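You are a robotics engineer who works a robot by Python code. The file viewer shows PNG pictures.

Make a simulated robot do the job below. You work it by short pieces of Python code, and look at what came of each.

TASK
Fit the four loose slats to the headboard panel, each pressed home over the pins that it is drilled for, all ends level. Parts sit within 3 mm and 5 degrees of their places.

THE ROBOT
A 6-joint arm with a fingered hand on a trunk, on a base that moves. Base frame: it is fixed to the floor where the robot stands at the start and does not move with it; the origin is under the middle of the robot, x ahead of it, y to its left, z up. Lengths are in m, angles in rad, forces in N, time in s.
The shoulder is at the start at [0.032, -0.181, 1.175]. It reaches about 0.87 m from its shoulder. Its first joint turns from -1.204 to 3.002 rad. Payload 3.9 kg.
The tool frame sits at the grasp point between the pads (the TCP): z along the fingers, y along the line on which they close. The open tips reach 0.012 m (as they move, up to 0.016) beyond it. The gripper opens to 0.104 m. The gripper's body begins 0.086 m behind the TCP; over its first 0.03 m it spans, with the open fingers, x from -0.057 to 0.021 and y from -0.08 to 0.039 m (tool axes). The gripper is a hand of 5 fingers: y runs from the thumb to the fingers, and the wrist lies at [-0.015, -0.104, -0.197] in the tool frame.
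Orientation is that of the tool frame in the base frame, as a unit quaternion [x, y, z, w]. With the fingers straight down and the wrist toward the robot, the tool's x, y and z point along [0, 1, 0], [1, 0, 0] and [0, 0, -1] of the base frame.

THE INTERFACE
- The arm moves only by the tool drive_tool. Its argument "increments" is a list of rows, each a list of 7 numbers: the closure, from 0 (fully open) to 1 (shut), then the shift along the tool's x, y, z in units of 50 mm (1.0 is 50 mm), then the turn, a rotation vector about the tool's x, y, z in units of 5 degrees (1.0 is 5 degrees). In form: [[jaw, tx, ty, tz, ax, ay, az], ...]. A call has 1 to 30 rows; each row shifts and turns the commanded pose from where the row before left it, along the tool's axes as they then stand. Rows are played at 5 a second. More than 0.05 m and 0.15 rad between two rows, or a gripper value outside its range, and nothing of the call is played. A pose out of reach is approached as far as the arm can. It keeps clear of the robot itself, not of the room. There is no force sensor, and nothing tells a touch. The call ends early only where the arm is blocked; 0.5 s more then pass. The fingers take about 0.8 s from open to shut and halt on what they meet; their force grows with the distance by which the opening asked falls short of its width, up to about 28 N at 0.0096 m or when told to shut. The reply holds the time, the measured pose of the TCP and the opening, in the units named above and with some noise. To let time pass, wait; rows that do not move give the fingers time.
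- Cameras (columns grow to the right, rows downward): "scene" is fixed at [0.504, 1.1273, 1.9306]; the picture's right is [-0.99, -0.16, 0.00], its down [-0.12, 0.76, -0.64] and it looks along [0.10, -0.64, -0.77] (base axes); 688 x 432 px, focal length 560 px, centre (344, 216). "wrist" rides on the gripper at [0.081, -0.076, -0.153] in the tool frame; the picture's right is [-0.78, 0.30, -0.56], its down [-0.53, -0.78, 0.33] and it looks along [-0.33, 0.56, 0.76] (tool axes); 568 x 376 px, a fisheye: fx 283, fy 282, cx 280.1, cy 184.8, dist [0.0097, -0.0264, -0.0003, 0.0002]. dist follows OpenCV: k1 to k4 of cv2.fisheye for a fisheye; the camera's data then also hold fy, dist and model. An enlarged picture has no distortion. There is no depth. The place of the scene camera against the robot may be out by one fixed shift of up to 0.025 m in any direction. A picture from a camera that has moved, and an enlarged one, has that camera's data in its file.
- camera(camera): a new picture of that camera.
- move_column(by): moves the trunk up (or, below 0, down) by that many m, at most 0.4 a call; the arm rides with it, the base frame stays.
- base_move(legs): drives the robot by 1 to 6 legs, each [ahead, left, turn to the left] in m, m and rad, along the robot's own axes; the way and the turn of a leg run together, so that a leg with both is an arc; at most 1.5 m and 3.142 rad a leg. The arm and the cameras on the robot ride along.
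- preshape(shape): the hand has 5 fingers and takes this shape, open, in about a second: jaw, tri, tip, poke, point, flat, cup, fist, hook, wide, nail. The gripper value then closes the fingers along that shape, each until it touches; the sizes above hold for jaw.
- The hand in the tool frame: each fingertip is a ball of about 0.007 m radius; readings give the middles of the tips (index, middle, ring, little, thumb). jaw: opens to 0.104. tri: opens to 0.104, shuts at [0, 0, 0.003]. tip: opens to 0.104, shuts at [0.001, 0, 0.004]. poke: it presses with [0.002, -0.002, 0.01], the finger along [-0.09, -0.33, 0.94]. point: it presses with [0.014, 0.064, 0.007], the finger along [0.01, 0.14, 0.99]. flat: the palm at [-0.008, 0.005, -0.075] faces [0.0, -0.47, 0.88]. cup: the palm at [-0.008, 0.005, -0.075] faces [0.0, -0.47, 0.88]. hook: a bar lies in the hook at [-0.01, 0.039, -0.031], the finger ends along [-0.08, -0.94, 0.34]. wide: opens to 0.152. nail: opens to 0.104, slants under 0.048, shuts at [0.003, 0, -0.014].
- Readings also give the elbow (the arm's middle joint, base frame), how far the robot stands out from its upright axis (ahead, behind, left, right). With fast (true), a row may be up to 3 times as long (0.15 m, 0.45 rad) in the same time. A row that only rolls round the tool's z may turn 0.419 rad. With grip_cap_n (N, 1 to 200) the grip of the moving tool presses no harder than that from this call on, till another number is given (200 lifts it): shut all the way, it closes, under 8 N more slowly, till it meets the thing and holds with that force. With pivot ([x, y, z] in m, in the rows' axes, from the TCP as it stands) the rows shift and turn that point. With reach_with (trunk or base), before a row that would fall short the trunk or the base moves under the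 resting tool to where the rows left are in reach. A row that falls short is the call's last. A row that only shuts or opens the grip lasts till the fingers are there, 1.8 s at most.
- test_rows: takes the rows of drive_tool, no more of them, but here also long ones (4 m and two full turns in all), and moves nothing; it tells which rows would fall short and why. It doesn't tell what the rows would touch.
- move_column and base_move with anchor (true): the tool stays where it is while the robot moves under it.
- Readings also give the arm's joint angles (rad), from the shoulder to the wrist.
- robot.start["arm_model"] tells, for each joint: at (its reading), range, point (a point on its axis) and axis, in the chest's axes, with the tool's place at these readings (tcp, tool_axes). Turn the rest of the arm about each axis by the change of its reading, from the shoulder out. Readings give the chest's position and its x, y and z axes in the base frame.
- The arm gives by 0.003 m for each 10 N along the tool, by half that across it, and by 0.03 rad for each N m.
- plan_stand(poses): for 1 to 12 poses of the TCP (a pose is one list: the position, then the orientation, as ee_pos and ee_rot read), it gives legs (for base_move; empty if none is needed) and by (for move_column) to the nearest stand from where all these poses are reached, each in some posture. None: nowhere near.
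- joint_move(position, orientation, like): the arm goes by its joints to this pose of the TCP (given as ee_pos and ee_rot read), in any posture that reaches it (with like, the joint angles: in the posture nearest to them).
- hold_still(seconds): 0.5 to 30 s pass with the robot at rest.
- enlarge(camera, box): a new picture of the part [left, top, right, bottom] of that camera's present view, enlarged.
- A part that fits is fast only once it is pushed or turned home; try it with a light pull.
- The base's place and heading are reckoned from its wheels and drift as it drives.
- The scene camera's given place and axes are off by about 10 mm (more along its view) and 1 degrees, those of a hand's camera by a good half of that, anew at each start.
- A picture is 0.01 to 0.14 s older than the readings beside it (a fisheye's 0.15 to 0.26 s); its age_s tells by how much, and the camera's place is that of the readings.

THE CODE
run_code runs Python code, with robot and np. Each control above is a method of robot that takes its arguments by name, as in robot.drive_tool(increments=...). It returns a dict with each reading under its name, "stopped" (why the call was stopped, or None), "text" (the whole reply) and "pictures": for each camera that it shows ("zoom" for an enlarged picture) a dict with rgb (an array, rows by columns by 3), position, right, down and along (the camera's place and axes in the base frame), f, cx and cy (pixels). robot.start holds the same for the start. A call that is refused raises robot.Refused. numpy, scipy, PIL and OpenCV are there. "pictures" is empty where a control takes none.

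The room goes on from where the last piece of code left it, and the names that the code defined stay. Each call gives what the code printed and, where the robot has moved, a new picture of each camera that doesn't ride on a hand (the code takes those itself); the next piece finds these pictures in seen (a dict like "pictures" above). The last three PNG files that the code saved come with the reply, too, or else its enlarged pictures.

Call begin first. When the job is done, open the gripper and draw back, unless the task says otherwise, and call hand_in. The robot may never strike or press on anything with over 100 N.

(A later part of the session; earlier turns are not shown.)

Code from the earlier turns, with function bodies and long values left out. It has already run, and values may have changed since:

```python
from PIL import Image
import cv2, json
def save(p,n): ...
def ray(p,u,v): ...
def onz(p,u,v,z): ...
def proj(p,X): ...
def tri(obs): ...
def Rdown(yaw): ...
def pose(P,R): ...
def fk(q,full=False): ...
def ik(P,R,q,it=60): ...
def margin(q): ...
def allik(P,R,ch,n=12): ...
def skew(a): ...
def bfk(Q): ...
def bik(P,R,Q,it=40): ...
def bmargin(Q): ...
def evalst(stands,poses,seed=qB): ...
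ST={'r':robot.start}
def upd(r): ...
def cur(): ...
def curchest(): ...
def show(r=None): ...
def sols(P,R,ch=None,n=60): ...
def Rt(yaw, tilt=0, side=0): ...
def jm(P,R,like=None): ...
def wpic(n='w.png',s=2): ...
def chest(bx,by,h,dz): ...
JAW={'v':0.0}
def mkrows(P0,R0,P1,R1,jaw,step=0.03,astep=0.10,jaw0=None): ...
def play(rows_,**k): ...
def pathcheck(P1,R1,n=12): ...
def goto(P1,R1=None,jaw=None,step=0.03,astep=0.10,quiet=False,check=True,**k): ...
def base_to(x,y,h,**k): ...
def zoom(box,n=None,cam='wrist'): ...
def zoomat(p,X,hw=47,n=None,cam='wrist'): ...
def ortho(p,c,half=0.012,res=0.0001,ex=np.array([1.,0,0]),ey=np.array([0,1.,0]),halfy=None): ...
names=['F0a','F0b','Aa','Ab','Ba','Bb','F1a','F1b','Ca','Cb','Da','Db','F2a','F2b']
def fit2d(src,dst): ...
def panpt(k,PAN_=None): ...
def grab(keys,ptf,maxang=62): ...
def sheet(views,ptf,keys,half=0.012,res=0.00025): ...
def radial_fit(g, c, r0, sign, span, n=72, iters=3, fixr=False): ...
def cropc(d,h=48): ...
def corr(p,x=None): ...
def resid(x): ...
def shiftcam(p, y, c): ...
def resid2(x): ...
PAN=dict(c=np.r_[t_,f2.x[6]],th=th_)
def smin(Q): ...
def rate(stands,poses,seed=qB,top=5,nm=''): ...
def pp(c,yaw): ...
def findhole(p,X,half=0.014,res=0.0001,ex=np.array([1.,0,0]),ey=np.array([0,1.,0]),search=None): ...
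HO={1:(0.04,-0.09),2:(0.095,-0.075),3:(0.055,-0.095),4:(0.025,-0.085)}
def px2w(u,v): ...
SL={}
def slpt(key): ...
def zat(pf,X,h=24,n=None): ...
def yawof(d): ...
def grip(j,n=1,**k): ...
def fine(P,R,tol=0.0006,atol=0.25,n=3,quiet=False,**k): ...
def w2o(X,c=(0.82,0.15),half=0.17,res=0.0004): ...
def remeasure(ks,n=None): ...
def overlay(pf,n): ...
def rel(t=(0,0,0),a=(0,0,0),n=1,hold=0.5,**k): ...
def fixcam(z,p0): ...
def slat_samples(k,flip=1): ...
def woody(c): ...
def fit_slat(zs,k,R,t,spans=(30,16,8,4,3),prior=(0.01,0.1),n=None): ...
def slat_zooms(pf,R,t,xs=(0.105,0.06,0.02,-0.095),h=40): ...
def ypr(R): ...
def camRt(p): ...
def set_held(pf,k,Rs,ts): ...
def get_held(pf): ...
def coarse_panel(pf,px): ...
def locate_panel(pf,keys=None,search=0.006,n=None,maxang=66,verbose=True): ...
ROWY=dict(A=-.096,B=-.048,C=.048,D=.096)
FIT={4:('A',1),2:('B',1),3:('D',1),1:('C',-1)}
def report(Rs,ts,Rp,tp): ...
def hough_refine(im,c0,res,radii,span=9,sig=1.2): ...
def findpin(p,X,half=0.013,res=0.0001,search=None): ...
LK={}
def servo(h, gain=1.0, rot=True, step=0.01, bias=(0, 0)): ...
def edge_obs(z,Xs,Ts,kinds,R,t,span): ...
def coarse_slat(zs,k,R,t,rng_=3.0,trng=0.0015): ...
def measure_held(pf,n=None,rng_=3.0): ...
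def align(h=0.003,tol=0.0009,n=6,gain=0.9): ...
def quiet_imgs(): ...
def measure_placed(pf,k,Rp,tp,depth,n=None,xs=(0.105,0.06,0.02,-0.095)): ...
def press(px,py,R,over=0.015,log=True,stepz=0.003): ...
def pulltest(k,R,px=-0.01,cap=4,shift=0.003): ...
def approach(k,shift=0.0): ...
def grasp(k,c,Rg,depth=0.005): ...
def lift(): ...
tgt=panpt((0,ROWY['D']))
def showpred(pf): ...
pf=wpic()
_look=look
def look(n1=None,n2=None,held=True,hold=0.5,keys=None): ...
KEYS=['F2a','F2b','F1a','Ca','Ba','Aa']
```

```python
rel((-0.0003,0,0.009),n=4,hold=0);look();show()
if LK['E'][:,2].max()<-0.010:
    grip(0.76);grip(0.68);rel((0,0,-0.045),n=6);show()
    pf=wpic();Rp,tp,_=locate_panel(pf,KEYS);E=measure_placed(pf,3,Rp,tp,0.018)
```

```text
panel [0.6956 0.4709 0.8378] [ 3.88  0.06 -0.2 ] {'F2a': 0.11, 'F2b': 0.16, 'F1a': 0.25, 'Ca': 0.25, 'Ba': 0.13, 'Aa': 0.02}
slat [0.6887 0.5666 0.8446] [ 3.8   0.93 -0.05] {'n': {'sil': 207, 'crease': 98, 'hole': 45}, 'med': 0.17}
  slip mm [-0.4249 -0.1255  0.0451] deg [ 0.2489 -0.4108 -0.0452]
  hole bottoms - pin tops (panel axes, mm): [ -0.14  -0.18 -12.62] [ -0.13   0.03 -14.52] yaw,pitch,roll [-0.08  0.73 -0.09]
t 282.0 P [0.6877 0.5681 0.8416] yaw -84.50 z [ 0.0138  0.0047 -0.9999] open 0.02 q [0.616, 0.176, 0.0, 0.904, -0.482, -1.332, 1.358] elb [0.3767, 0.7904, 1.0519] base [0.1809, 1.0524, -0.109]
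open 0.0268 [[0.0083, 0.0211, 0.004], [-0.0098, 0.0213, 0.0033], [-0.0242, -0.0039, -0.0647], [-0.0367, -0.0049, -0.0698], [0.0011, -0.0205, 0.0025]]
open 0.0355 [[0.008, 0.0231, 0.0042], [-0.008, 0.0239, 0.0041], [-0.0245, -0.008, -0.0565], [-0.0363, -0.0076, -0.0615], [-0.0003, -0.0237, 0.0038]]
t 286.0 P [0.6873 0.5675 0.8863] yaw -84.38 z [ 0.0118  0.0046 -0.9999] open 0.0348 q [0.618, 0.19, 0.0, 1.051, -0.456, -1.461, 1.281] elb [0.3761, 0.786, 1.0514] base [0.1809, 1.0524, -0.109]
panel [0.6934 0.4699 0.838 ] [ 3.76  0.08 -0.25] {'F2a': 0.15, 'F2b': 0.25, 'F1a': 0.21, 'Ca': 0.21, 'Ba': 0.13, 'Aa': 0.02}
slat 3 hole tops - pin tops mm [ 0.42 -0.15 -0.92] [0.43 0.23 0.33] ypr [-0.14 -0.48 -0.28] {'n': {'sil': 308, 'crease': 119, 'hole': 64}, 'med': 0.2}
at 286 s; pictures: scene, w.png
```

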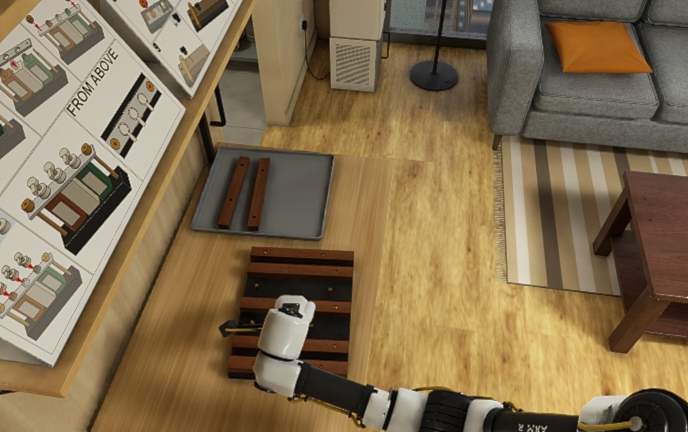

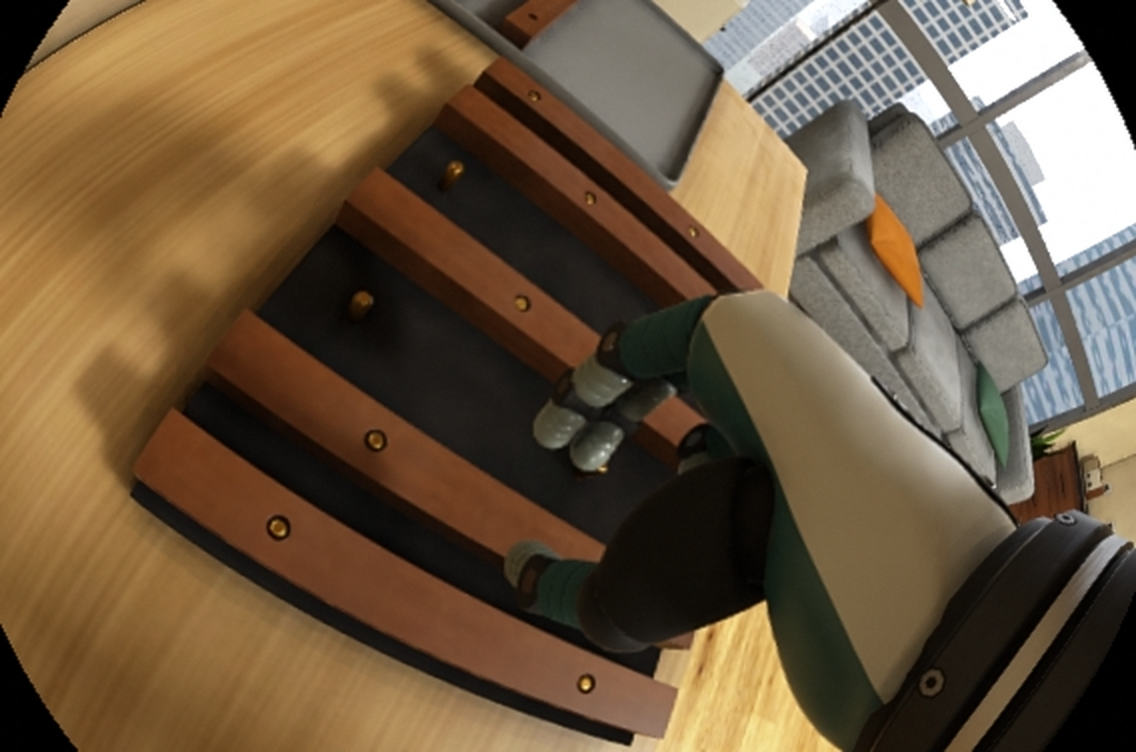

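```python
def press_home(k,R,over=0.011):
    row,sg=FIT[k]
    upd(robot.preshape(shape='poke'));JAW['v']=0.0;rel((0,0,0))
    for h,s in zip(HO[k],(-1,1)):
        press(sg*(h+s*0.012),ROWY[row],R,over,log=False)
Rr=Rt(np.degrees(PAN['th'])-90)
goto(panpt((0,ROWY['D']))+[0,0,0.05],Rr)
press_home(3,Rr)
E=pulltest(3,Rr,px=-0.01,shift=0.0)
```

```text
t 286.6 P [0.6878 0.568  0.8883] yaw -86.45 z [ 0.0019  0.0041 -1.    ] open 0.0348 q [0.639, 0.188, 0.0, 1.019, -0.468, -1.478, 1.307] elb [0.3804, 0.7837, 1.0562] base [0.1809, 1.0524, -0.109]
  over 10.2 dP [ 0.9 -1.4  0.8] tilt [-0.13  0.45  0.  ] tip [0.0037, -0.0102, -0.0009] tipw [-0.3  0.2  9. ]
  held dP [ 1.  -0.9  0.8] tilt [-0.13  0.45  0.  ] tip [0.0029, -0.0098, -0.0005]
t 298.4 P [0.728  0.5607 0.862 ] yaw -86.22 z [ 0.0021 -0.0019 -1.    ] open 0.0002 q [0.831, 0.164, 0.0, 0.586, -0.539, -1.262, 1.419] elb [0.4239, 0.7895, 1.0997] base [0.1809, 1.0524, -0.109]
  over 11.3 dP [-0.6 -3.4  2.2] tilt [-0.94  0.66 -0.46] tip [0.0032, -0.0017, 0.0015] tipw [ 0.3 -0.3  9.9]
  held dP [-0.4 -3.1  2.5] tilt [-0.94  0.66 -0.46] tip [0.0032, -0.0017, 0.0015]
t 308.7 P [0.5988 0.5583 0.8661] yaw -85.76 z [-0.0082  0.0057 -0.9999] open 0.0002 q [0.333, 0.279, 0.0, 1.401, -0.358, -1.574, 1.29] elb [0.2885, 0.7665, 1.0095] base [0.1809, 1.0524, -0.109]
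open 0.0358 [[-0.0002, 0.0248, 0.0036], [-0.0095, -0.0035, -0.0478], [-0.0254, -0.007, -0.0554], [-0.0366, -0.0086, -0.0617], [-0.0007, -0.0262, 0.0033]]
t 316.6 P [0.6787 0.5652 0.8365] yaw -86.33 z [-0.008  -0.0003 -1.    ] open 0.0368 q [0.606, 0.182, 0.0, 0.902, -0.487, -1.358, 1.377] elb [0.3731, 0.7916, 1.0468] base [0.1809, 1.0524, -0.109]
[-0.0002, 0.0248, 0.0036] [-0.0004, -0.0253, 0.0036]
open 0.0254 [[0.0002, 0.0182, 0.003], [-0.0091, -0.003, -0.0528], [-0.0248, -0.0069, -0.0606], [-0.0363, -0.0073, -0.0654], [-0.0006, -0.0206, 0.0031]]
t 320.0 P [0.6781 0.5667 0.8429] yaw -86.33 z [-0.0079 -0.0023 -1.    ] open 0.0251 q [0.604, 0.182, 0.0, 0.929, -0.485, -1.377, 1.367] elb [0.3707, 0.7899, 1.049] base [0.1809, 1.0524, -0.109]
[0.0002, 0.0182, 0.003] [-0.0001, -0.0202, 0.0022]
panel [0.6939 0.471  0.8381] [ 3.83 -0.05 -0.19] {'F2a': 0.13, 'F2b': 0.18, 'F1a': 0.27, 'Ca': 0.21, 'Ba': 0.11, 'Aa': 0.04}
slat 3 hole tops - pin tops mm [ 0.18 -0.53 -0.2 ] [ 0.18 -0.22  0.75] ypr [-0.12 -0.36 -0.18] {'n': {'sil': 243, 'crease': 99, 'hole': 46}, 'med': 0.18}
open 0.0345 [[0.0002, 0.0245, 0.0044], [-0.0087, -0.0036, -0.0502], [-0.0252, -0.0066, -0.0581], [-0.0367, -0.0074, -0.0641], [0.0, -0.025, 0.0027]]
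at 325 s; pictures: scene, z1.png, w.png
```

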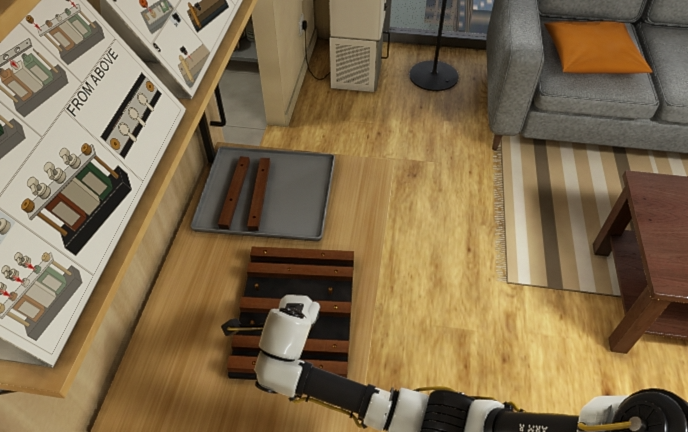

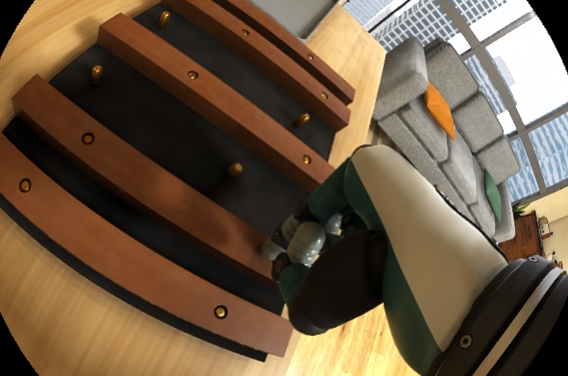

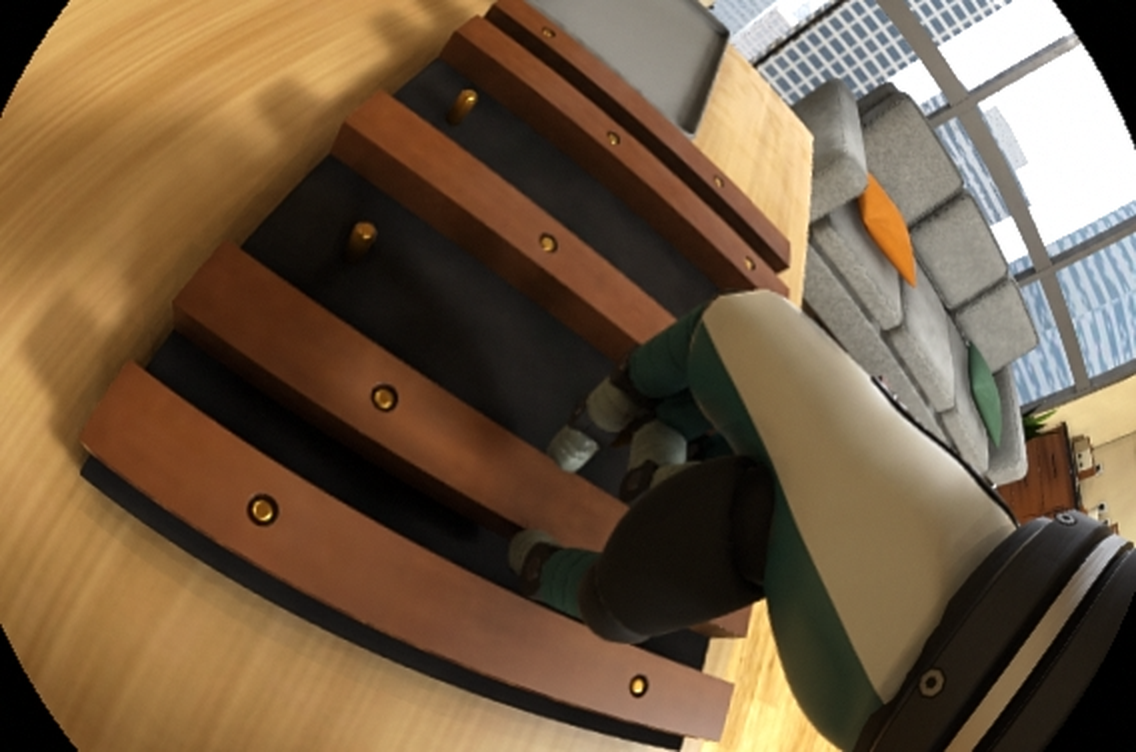

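```python
SL.pop(3)
stands=[(bx,by,h,0.12) for bx in (0.18,) for by in np.arange(0.1,0.6,0.05) for h in np.arange(-0.15,1.2,0.15)]
rate(stands,pp(SL[2]['c'],5.5)+[([0.85,0.02,0.92],Rt(5))],nm='p2',top=6)
rate(stands,pp(SL[1]['c'],2)+[([0.90,0.04,0.92],Rt(2))],nm='p1',top=4)
P,R=cur();goto([P[0],P[1],0.93],R);goto([0.66,0.63,0.93],Rt(-20))
upd(robot.preshape(shape='tri'));grip(0.60);
```

```text
p2 [0.18 0.25 0.45 0.12] m 0.68 s 0.103 [ 0.43  0.27  0.    1.2   0.07 -1.01  0.3 ]
p2 [0.18 0.15 0.6  0.12] m 0.64 s 0.100 [ 0.41  0.24  0.    1.23 -0.06 -1.05  0.49]
p2 [0.18 0.35 0.3  0.12] m 0.70 s 0.096 [ 0.53  0.3   0.    1.06  0.22 -0.96  0.07]
p2 [0.18 0.3  0.3  0.12] m 0.60 s 0.101 [ 0.55  0.2   0.    1.06  0.1  -0.97  0.13]
p2 [0.18 0.2  0.45 0.12] m 0.57 s 0.113 [ 0.49  0.17  0.    1.14 -0.05 -1.01  0.34]
p2 [0.18 0.3  0.45 0.12] m 0.71 s 0.088 [ 0.38  0.38  0.    1.23  0.2  -1.    0.27]
p1 [0.18 0.15 0.75 0.12] m 0.69 s 0.083 [ 0.49  0.42  0.    0.99  0.03 -0.96  0.61]
p1 [0.18 0.25 0.6  0.12] m 0.63 s 0.082 [ 0.54  0.43  0.    0.93  0.13 -0.9   0.4 ]
p1 [0.18 0.1  0.75 0.12] m 0.56 s 0.079 [ 0.6   0.33  0.    0.86 -0.09 -0.93  0.64]
p1 [0.18 0.2  0.6  0.12] m 0.56 s 0.078 [ 0.61  0.34  0.    0.86  0.01 -0.9   0.45]
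t 325.6 P [0.6792 0.5667 0.9306] yaw -86.33 z [-0.008  -0.0003 -1.    ] open 0.0363 q [0.639, 0.202, 0.0, 1.159, -0.459, -1.607, 1.232] elb [0.3772, 0.7791, 1.0555] base [0.1809, 1.0524, -0.109]
t 328.6 P [0.6581 0.6304 0.9281] yaw -19.95 z [ 0.0079 -0.0043 -1.    ] open 0.0363 q [0.297, 0.372, 0.0, 1.731, 0.204, -1.382, 0.279] elb [0.2743, 0.7401, 1.0153] base [0.1809, 1.0524, -0.109]
open 0.0418 [[0.0083, 0.027, 0.0038], [-0.0082, 0.0276, 0.0039], [-0.0254, -0.0073, -0.0557], [-0.0361, -0.0084, -0.0614], [-0.0004, -0.0281, 0.0027]]
at 331 s; pictures: scene
```

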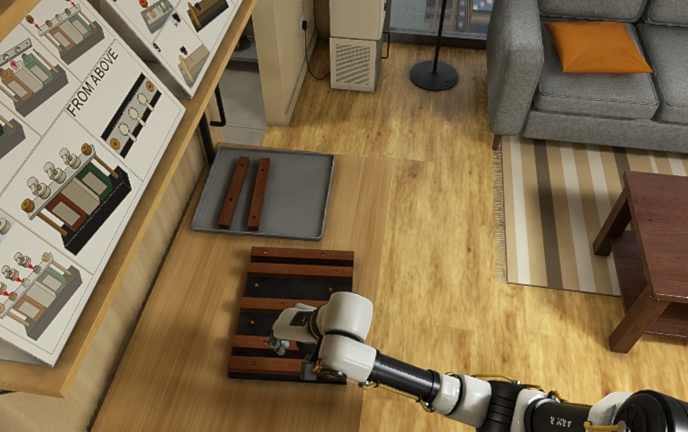

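```python
base_to(0.175,0.33,0.33)
goto([0.83,0.02,0.92],Rt(5))
upd(robot.hold_still(seconds=0.5));overlay(wpic(),'z1.png')
```

```text
t 337.5 P [0.7951 0.1561 0.9289] yaw 5.43 z [ 0.003  -0.0027 -1.    ] open 0.0425 q [0.298, 0.374, 0.0, 1.728, 0.206, -1.382, 0.281] elb [0.4026, 0.0911, 1.0141] base [0.1772, 0.334, 0.341]
t 339.6 P [0.8309 0.0233 0.9179] yaw 5.11 z [ 0.0027  0.003  -1.    ] open 0.0425 q [0.281, 0.709, 0.0, 1.497, 0.562, -1.152, 0.216] elb [0.4145, -0.007, 1.0685] base [0.1771, 0.334, 0.339]
at 340 s; pictures: scene, w.png, z1.png
```

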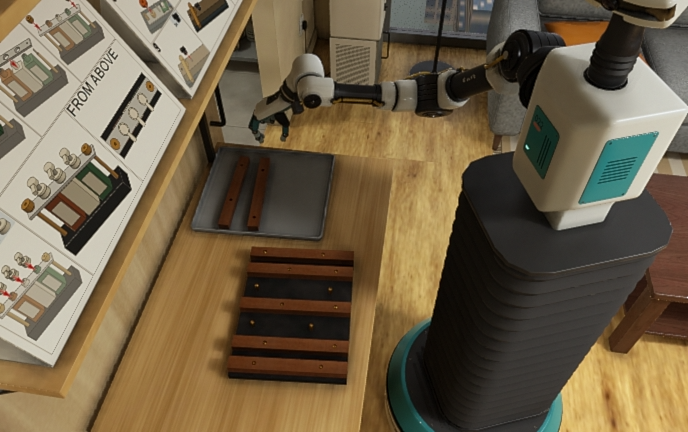

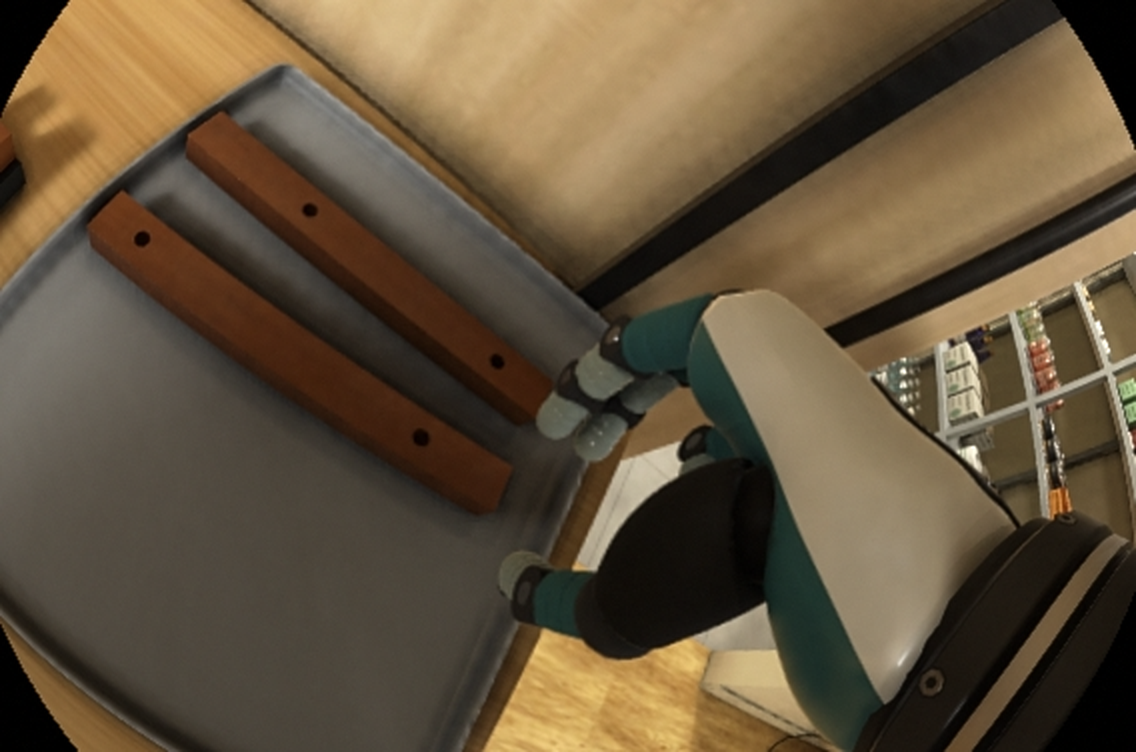

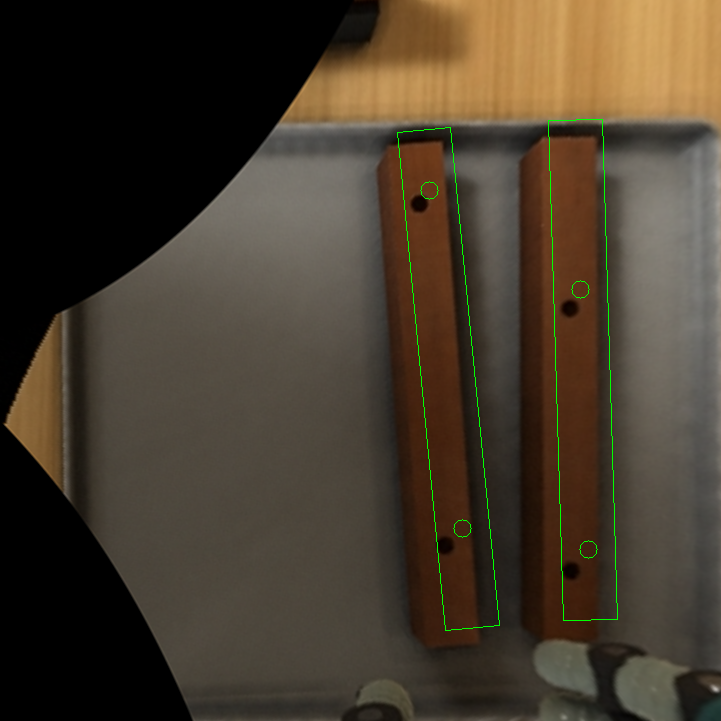

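```python
for k in SL: SL[k]['c']=SL[k]['c']+np.array([-0.007,-0.009,0])
v=remeasure([2,1])
v,c,Rg=approach(2,0.003)
```

```text
2 moved mm [-0.3308  0.6335  0.    ] c [0.8565 0.1323 0.8225] yaw 94.20623662404881
1 moved mm [ 0.4601 -1.6961  0.    ] c [0.9247 0.1346 0.8225] yaw 90.18429738390164
t 341.9 P [0.8539 0.1326 0.9034] yaw 4.13 z [-0.0026 -0.0058 -1.    ] open 0.0425 q [0.45, 0.382, 0.0, 1.4, 0.223, -1.223, 0.206] elb [0.4438, 0.1, 1.0384] base [0.1772, 0.334, 0.339]
t 344.0 P [0.8514 0.1307 0.8421] yaw 4.13 z [ 0.004   0.0072 -1.    ] open 0.0425 q [0.422, 0.351, 0.0, 1.251, 0.215, -1.04, 0.185] elb [0.4351, 0.11, 1.0292] base [0.1771, 0.334, 0.339]
2 one hole; off mm [-0.0494 -2.0158  0.    ]
1 one hole; off mm [-0.0751 -2.2355  0.    ]
at 345 s; pictures: scene, z1.png
```

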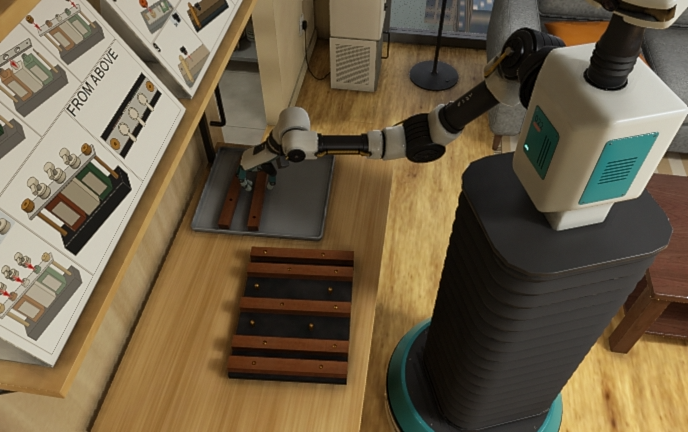

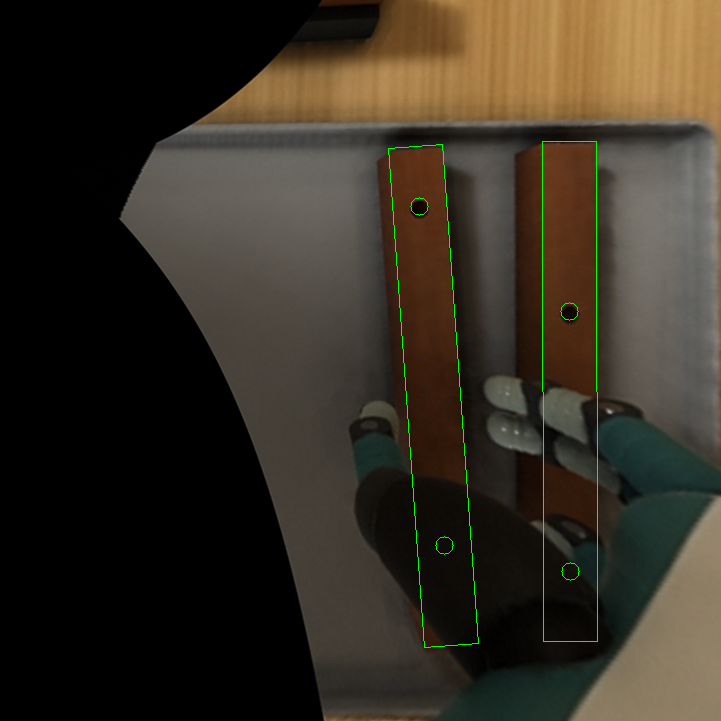

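```python
SL[2]['c']=SL[2]['c']+[0,-0.002,0];c=c+[0,-0.001,0]
grasp(2,c,Rg,0.0045);lift()
```

```text
t 345.8 P [0.8541 0.1319 0.8176] yaw 4.05 z [ 0.  0. -1.] open 0.0425 q [0.442, 0.328, 0.0, 1.154, 0.194, -0.963, 0.168] elb [0.4363, 0.1165, 1.03] base [0.1771, 0.334, 0.339]
t 346.3 P [0.8539 0.1319 0.8178] yaw 4.05 z [ 0.0015 -0.0014 -1.    ] open 0.0425 q [0.44, 0.33, 0.0, 1.155, 0.194, -0.963, 0.168] elb [0.4355, 0.1167, 1.0274] base [0.1771, 0.334, 0.339]
[[0.0083, 0.027, 0.0038], [-0.0092, 0.0278, 0.0024], [-0.0254, -0.0073, -0.0557], [-0.0361, -0.0084, -0.0614], [-0.0009, -0.0293, 0.003]]
open 0.0294 [[0.0095, 0.0211, 0.004], [-0.0091, 0.0222, 0.0044], [-0.0254, -0.0073, -0.0557], [-0.0366, -0.0081, -0.0618], [0.0002, -0.0222, 0.0031]]
open 0.0256 [[0.0092, 0.0191, 0.0043], [-0.009, 0.0198, 0.003], [-0.0239, -0.008, -0.0608], [-0.0361, -0.0078, -0.0674], [-0.0002, -0.0191, 0.0034]]
open 0.022 [[0.0088, 0.0179, 0.0046], [-0.0077, 0.0177, 0.0027], [-0.0247, -0.0044, -0.0652], [-0.0366, -0.0052, -0.0703], [0.0002, -0.0185, 0.0032]]
open 0.0197 [[0.01, 0.0176, 0.0034], [-0.01, 0.0183, 0.004], [-0.0247, -0.0044, -0.0652], [-0.0366, -0.0052, -0.0703], [0.0002, -0.0185, 0.0032]]
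slat [0.8557 0.1307 0.8216] [93.38 -0.46  1.02] {'n': {'sil': 179, 'crease': 93, 'hole': 42}, 'med': 0.38}
  slip mm [ 0.4439 -1.606  -0.93  ] deg [ 1.0219  0.4551 -0.6722]
in hand [-1.0544  1.615  -3.6662]
t 353.9 P [0.8561 0.1305 0.9114] yaw 4.62 z [-0.0027 -0.0029 -1.    ] open 0.0179 q [0.468, 0.393, 0.0, 1.4, 0.243, -1.241, 0.194] elb [0.4475, 0.1013, 1.0426] base [0.1771, 0.334, 0.339]
slat [0.8573 0.1302 0.9129] [96.45 -0.5   1.33] {'n': {'sil': 182, 'crease': 87, 'hole': 30}, 'med': 0.33}
  slip mm [ 0.0686 -0.3089 -1.1679] deg [-0.2837  0.0853  2.528 ]
at 354 s; pictures: scene, w.png, z2.png
```

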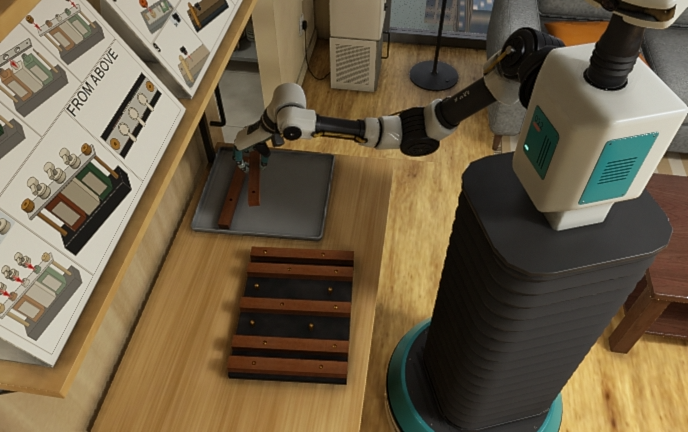

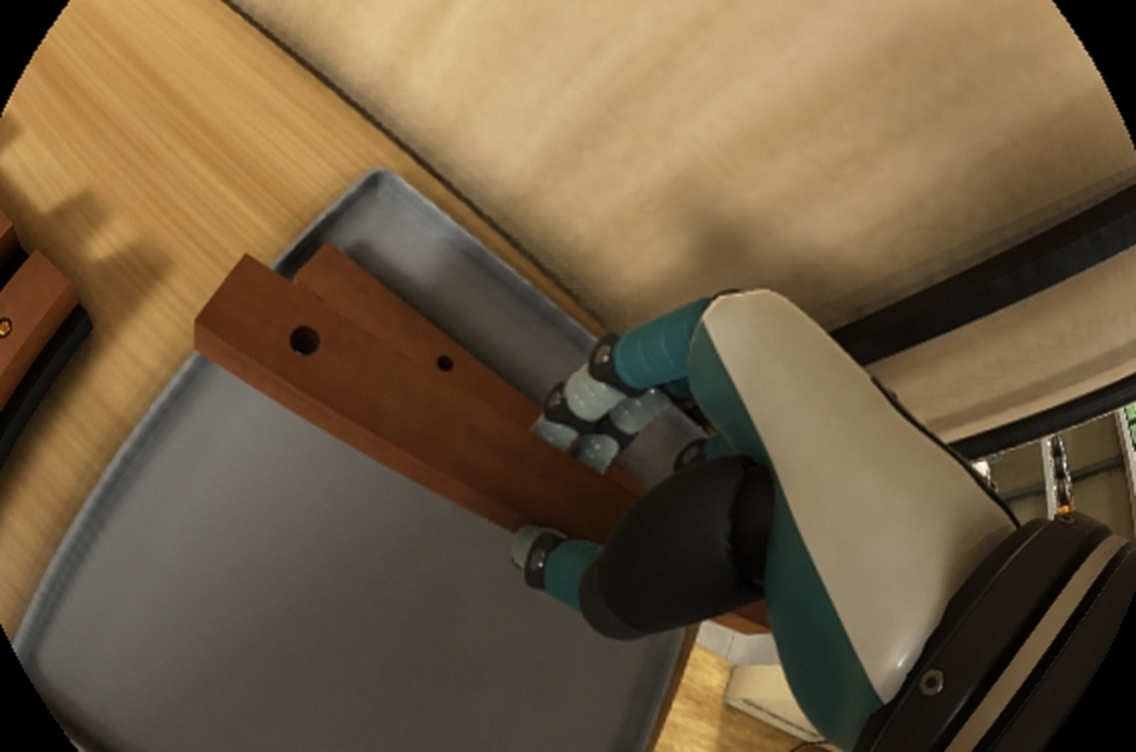

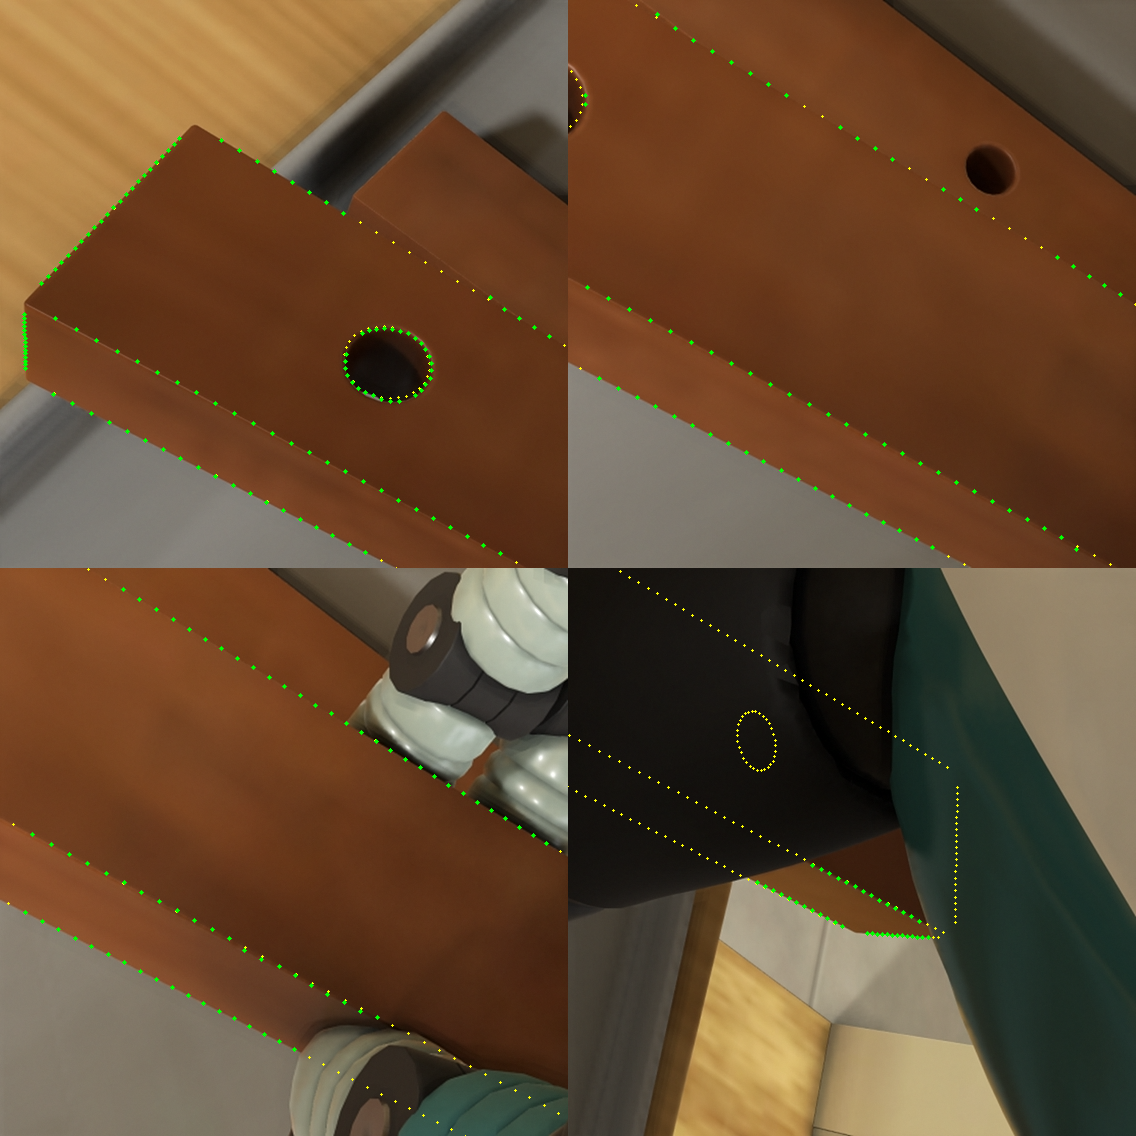

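```python
goto([0.79,0.14,0.93],Rt(8))
base_to(0.175,0.90,-0.1)
PAN['c']=PAN['c']+np.array([-0.003,-0.008,0]);PAN['th']-=np.radians(1.0)
tgt=panpt((0,ROWY['B']));print(tgt,pathcheck([tgt[0],tgt[1],0.92],Rt(-88),24))
goto([tgt[0],tgt[1],0.92],Rt(-88),astep=0.07)
upd(robot.hold_still(seconds=0.6))
pf=wpic();showpred(pf)
```

```text
t 355.2 P [0.7895 0.14   0.9285] yaw 7.70 z [-0.0039 -0.0045 -1.    ] open 0.0174 q [0.26, 0.449, 0.0, 1.758, 0.297, -1.37, 0.271] elb [0.3958, 0.0661, 1.0197] base [0.1771, 0.334, 0.339]
t 359.9 P [0.644  0.4605 0.9288] yaw -17.73 z [-0.0028  0.0004 -1.    ] open 0.0174 q [0.262, 0.449, 0.0, 1.756, 0.297, -1.37, 0.271] elb [0.2581, 0.558, 1.0197] base [0.1789, 0.8966, -0.101]
[0.6933 0.415  0.8381] (True, array([ 0.6994,  0.1777,  0.    ,  1.0149, -0.4875, -1.5456,  1.3002]), np.float64(0.461548978588294), np.float64(0.05073547094848152))
t 364.6 P [0.6922 0.4142 0.9195] yaw -87.82 z [ 0.0001 -0.006  -1.    ] open 0.0182 q [0.682, 0.176, 0.0, 1.045, -0.496, -1.555, 1.295] elb [0.3898, 0.6286, 1.0664] base [0.1789, 0.8966, -0.101]
at 365 s; pictures: scene, w.png
```

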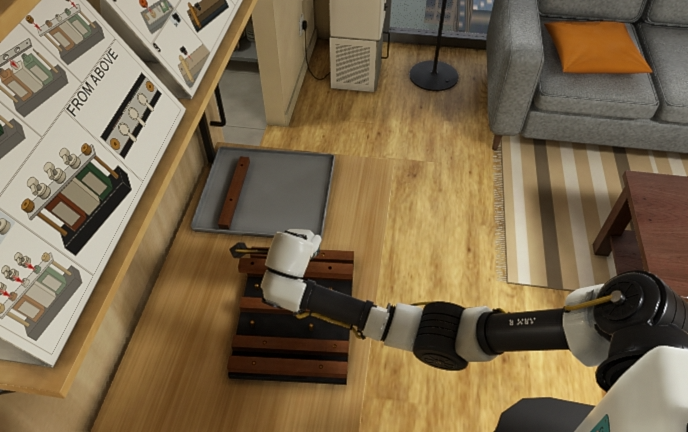

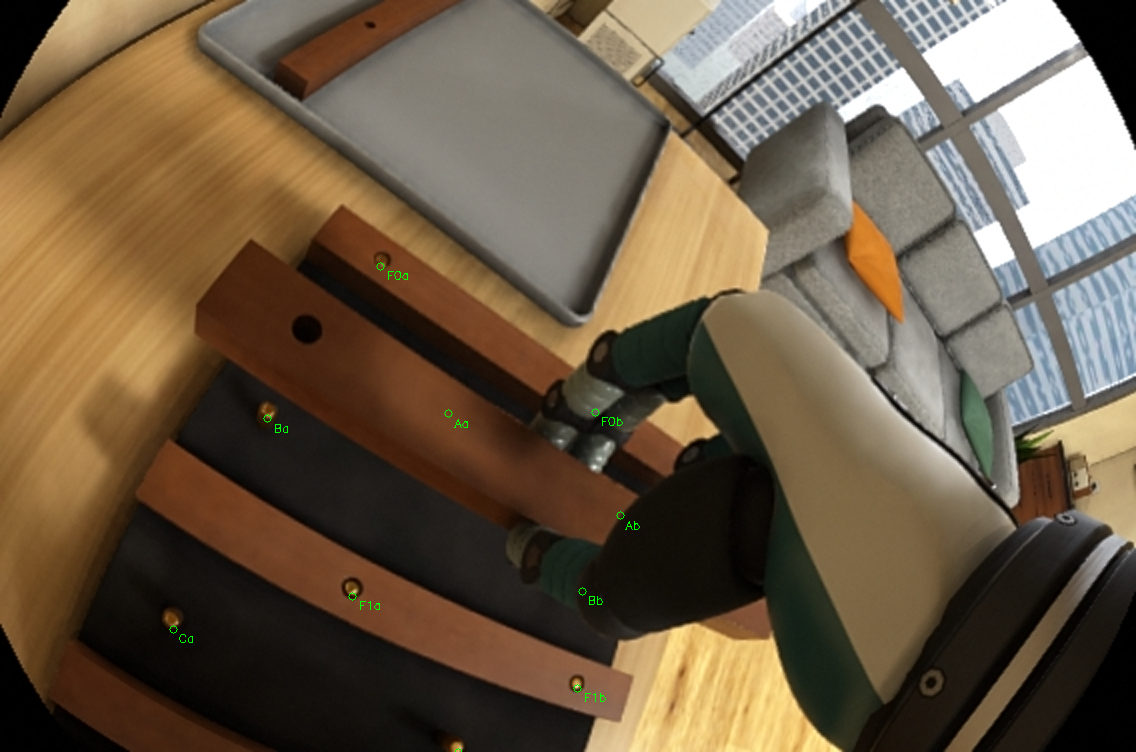

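```python
coarse_panel(pf,dict(F0a=(382,260),F1b=(577,684),F1a=(352,587),Ba=(267,410)))
KEYS=['F0a','F1a','F1b','Ca','Cb','Aa']
look(hold=0);servo(0.015);look('z1.png','z2.png')
servo(0.004);look();quiet_imgs()
```

```text
coarse [0.693  0.4602] 2.51529703071686 0.0007269503693191348
panel [0.6926 0.4605 0.8389] [ 2.51 -0.12 -0.22] {'F0a': 0.17, 'F1a': 0.21, 'F1b': 0.13, 'Ca': 0.11}
slat [0.6934 0.4127 0.9235] [ 2.77  1.56 -0.64] {'n': {'sil': 211, 'crease': 95, 'hole': 40}, 'med': 0.3}
  slip mm [0.8751 0.5416 0.4101] deg [-1.2159 -1.961  -1.2143]
  hole bottoms - pin tops (panel axes, mm): [-0.57  0.35 66.77] [-0.52 -0.44 62.78] yaw,pitch,roll [ 0.27  1.35 -0.52]
panel [0.6924 0.4616 0.8381] [ 2.68 -0.13 -0.1 ] {'F0a': 0.13, 'F1a': 0.15, 'F1b': 0.29, 'Ca': 0.21, 'Aa': 0.15}
slat [0.6953 0.4131 0.8728] [-2.32 -1.27 -0.25] {'n': {'sil': 197, 'crease': 102, 'hole': 42}, 'med': 0.12}
  slip mm [-0.0513 -0.2475 -0.6981] deg [-0.316   1.5306 -5.1839]
  hole bottoms - pin tops (panel axes, mm): [-0.23 -8.86 12.36] [ 0.47  5.95 16.42] yaw,pitch,roll [-5.   -1.37 -0.13]
panel [0.692  0.4626 0.8384] [ 2.62 -0.24 -0.01] {'F0a': 0.14, 'F1a': 0.22, 'F1b': 0.16, 'Ca': 0.26, 'Aa': 0.16}
slat [0.6941 0.4152 0.8626] [4.72 0.12 0.37] {'n': {'sil': 208, 'crease': 91, 'hole': 42}, 'med': 0.21}
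  slip mm [-0.2998 -0.031   0.665 ] deg [0.2776 0.0649 2.513 ]
  hole bottoms - pin tops (panel axes, mm): [-0.14  4.12  4.16] [-0.03 -2.1   3.78] yaw,pitch,roll [2.1  0.13 0.6 ]
at 369 s; pictures: scene, z1.png, z2.png, w.png
```

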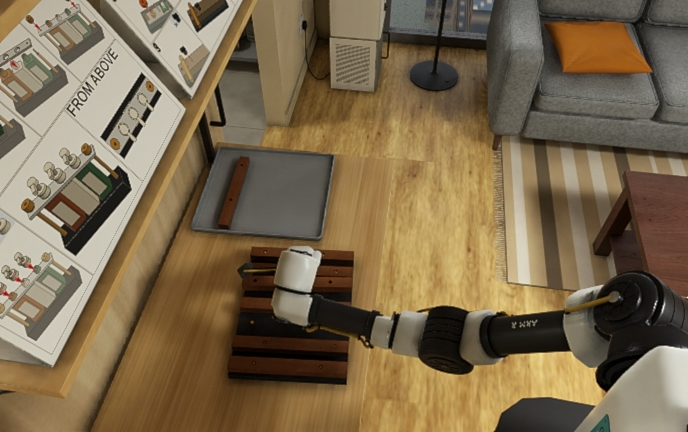

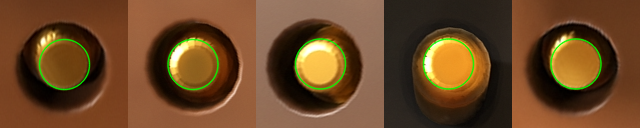

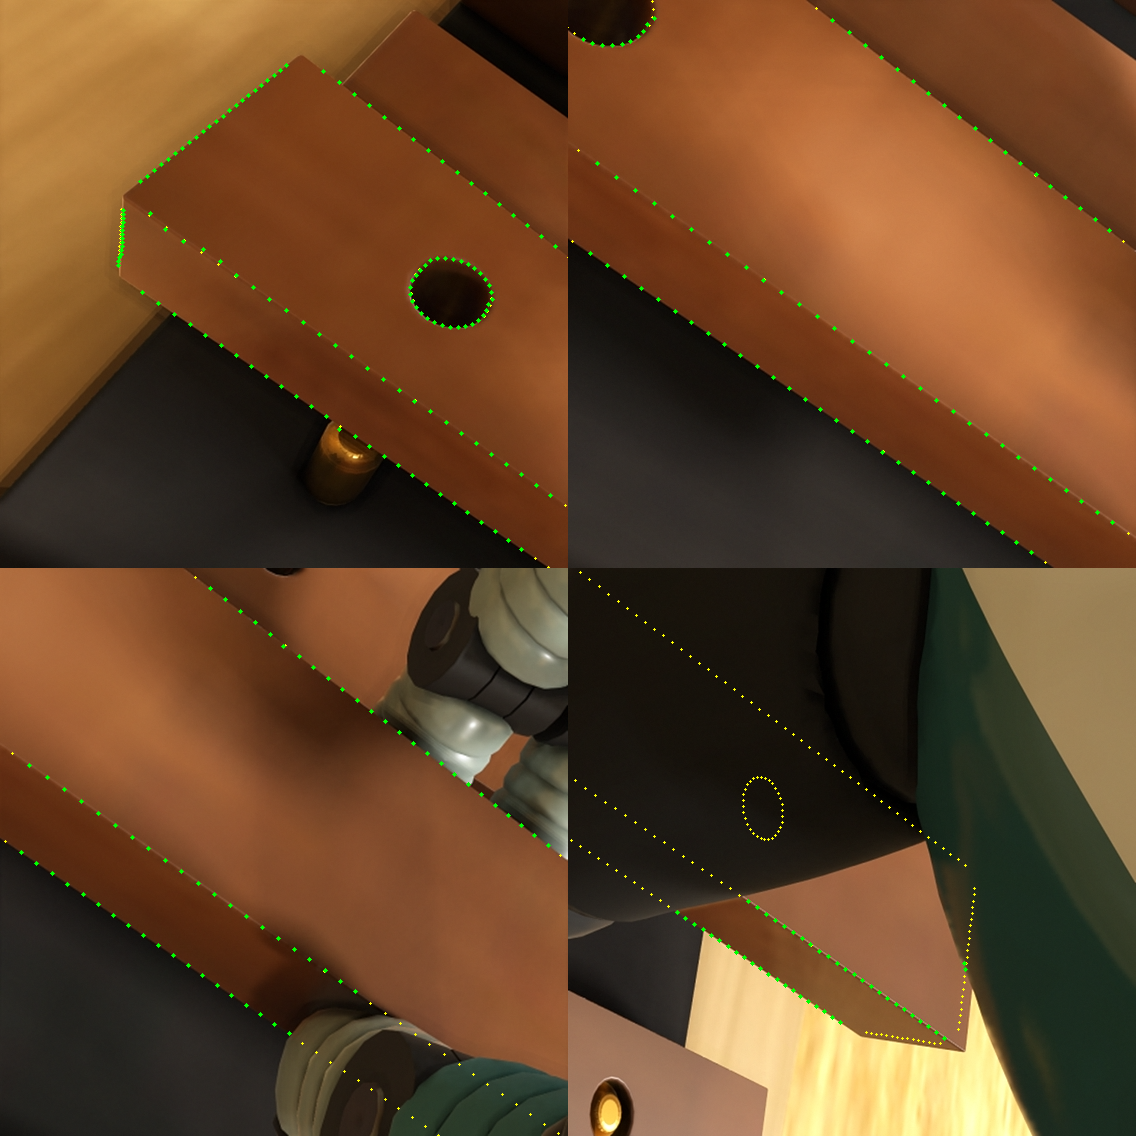

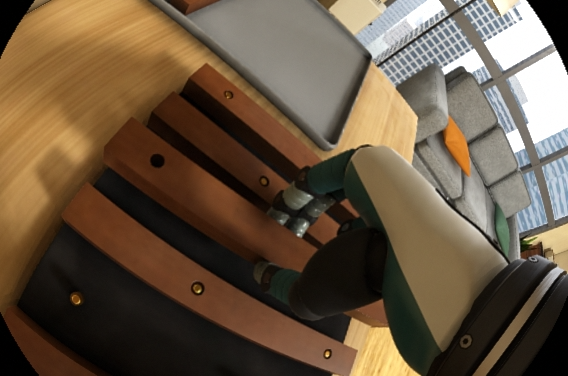

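```python
_mh=measure_held
def measure_held(pf,n=None,rng_=4.5): return _mh(pf,n,rng_)
ok=align(0.003,tol=0.0012,n=6);print(ok)
if ok:
    servo(-0.005,gain=0.8,step=0.005);look(n2='z2.png');show()
quiet_imgs()
```

```text
panel [0.6913 0.4626 0.8387] [ 2.66 -0.16 -0.06] {'F0a': 0.1, 'F1a': 0.15, 'F1b': 0.18, 'Ca': 0.17, 'Aa': 0.13}
slat [0.6936 0.4143 0.8613] [ 3.2  0.1 -0.3] {'n': {'sil': 205, 'crease': 97, 'hole': 45}, 'med': 0.18}
  slip mm [-0.0865  0.012   0.0606] deg [0.035  0.0076 0.1839]
  hole bottoms - pin tops (panel axes, mm): [0.14 0.47 2.52] [ 0.14 -1.13  2.38] yaw,pitch,roll [ 0.54  0.05 -0.13]
True
panel [0.6918 0.4616 0.8376] [ 2.5  -0.19 -0.09] {'F0a': 0.06, 'F1a': 0.15, 'F1b': 0.14, 'Ca': 0.18, 'Aa': 0.16}
slat [0.6929 0.4127 0.8569] [ 7.16 -0.05  0.42] {'n': {'sil': 193, 'crease': 79, 'hole': 38}, 'med': 0.16}
  slip mm [-1.7095 -0.818   0.4032] deg [0.8827 0.2116 4.4565]
  hole bottoms - pin tops (panel axes, mm): [-1.36  6.98 -0.99] [-0.8  -6.85 -0.64] yaw,pitch,roll [ 4.67 -0.12  0.62]
t 371.1 P [0.6942 0.4144 0.8541] yaw -85.30 z [ 0.0043 -0.0078 -1.    ] open 0.0189 q [0.658, 0.166, 0.0, 0.867, -0.508, -1.354, 1.368] elb [0.3828, 0.6364, 1.0588] base [0.1789, 0.8966, -0.101]
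at 371 s; pictures: scene, z2.png, w.png
```

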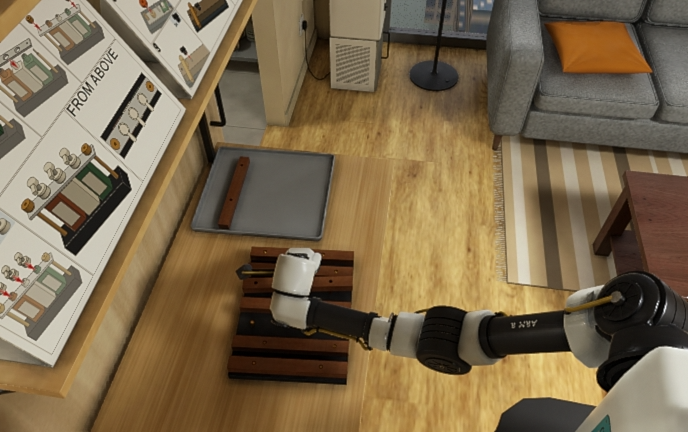

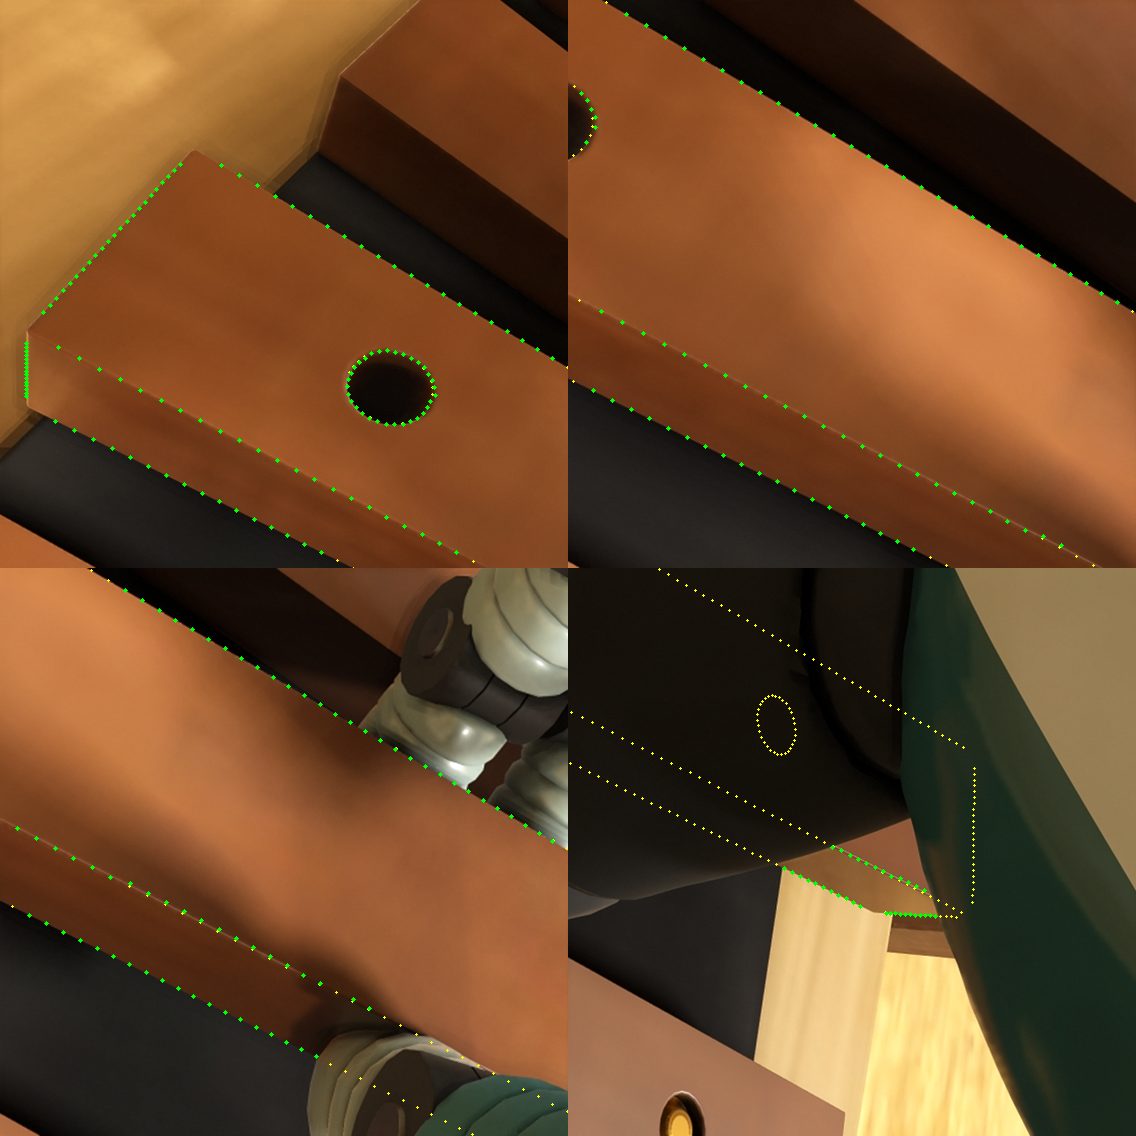

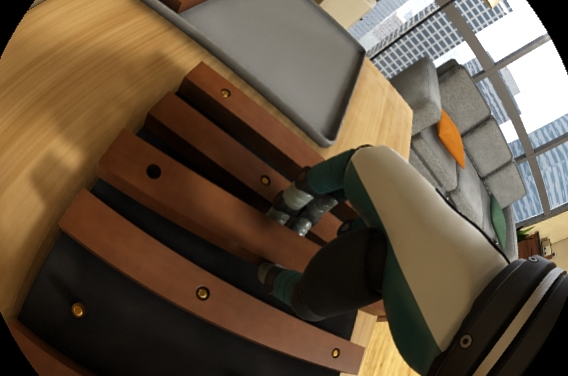

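```python
rel((0,0,-0.003));grip(0.80);rel((0,0,-0.006),n=2)
for i in range(4):
    rel((0,0,0.0005*(-1)**i),hold=1.0);print(ST['r']['fingertips'][:2],ST['r']['fingertips'][4]);pf=wpic(None);measure_held(pf)
quiet_imgs()
```

```text
open 0.0247 [[0.0085, 0.0188, 0.0041], [-0.0099, 0.0192, 0.004], [-0.0247, -0.0044, -0.0652], [-0.0362, -0.0066, -0.0693], [-0.001, -0.0202, 0.0028]]
[[0.0086, 0.0188, 0.0038], [-0.0101, 0.0189, 0.0039]] [-0.0007, -0.019, 0.0022]
slat [0.6934 0.4144 0.8623] [ 6.79 -0.68  0.05] {'n': {'sil': 201, 'crease': 96, 'hole': 38}, 'med': 0.21}
  slip mm [1.4406 0.2875 0.797 ] deg [-0.7533  0.3815 -0.3113]
[[0.0086, 0.0188, 0.0038], [-0.0092, 0.0199, 0.0044]] [-0.0007, -0.0193, 0.0031]
slat [0.6932 0.4141 0.8618] [6.61 0.04 0.55] {'n': {'sil': 203, 'crease': 99, 'hole': 41}, 'med': 0.21}
  slip mm [-0.2007 -0.2151 -0.4742] deg [ 0.5074 -0.7226 -0.1771]
[[0.0086, 0.0188, 0.0038], [-0.0092, 0.0199, 0.0044]] [0.0002, -0.0177, 0.0032]
slat [0.6933 0.4126 0.8638] [6.28 0.25 0.31] {'n': {'sil': 202, 'crease': 100, 'hole': 42}, 'med': 0.21}
  slip mm [-0.015   0.0353  0.3186] deg [-0.1564 -0.1197 -0.3666]
[[0.0086, 0.0188, 0.0038], [-0.0086, 0.0187, 0.0038]] [-0.0002, -0.019, 0.0023]
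slat [0.6923 0.413  0.8628] [6.26 0.03 0.27] {'n': {'sil': 202, 'crease': 100, 'hole': 39}, 'med': 0.2}
  slip mm [ 0.048   0.0868 -0.0083] deg [0.0075 0.1382 0.0161]
at 381 s; pictures: scene, w.png
```

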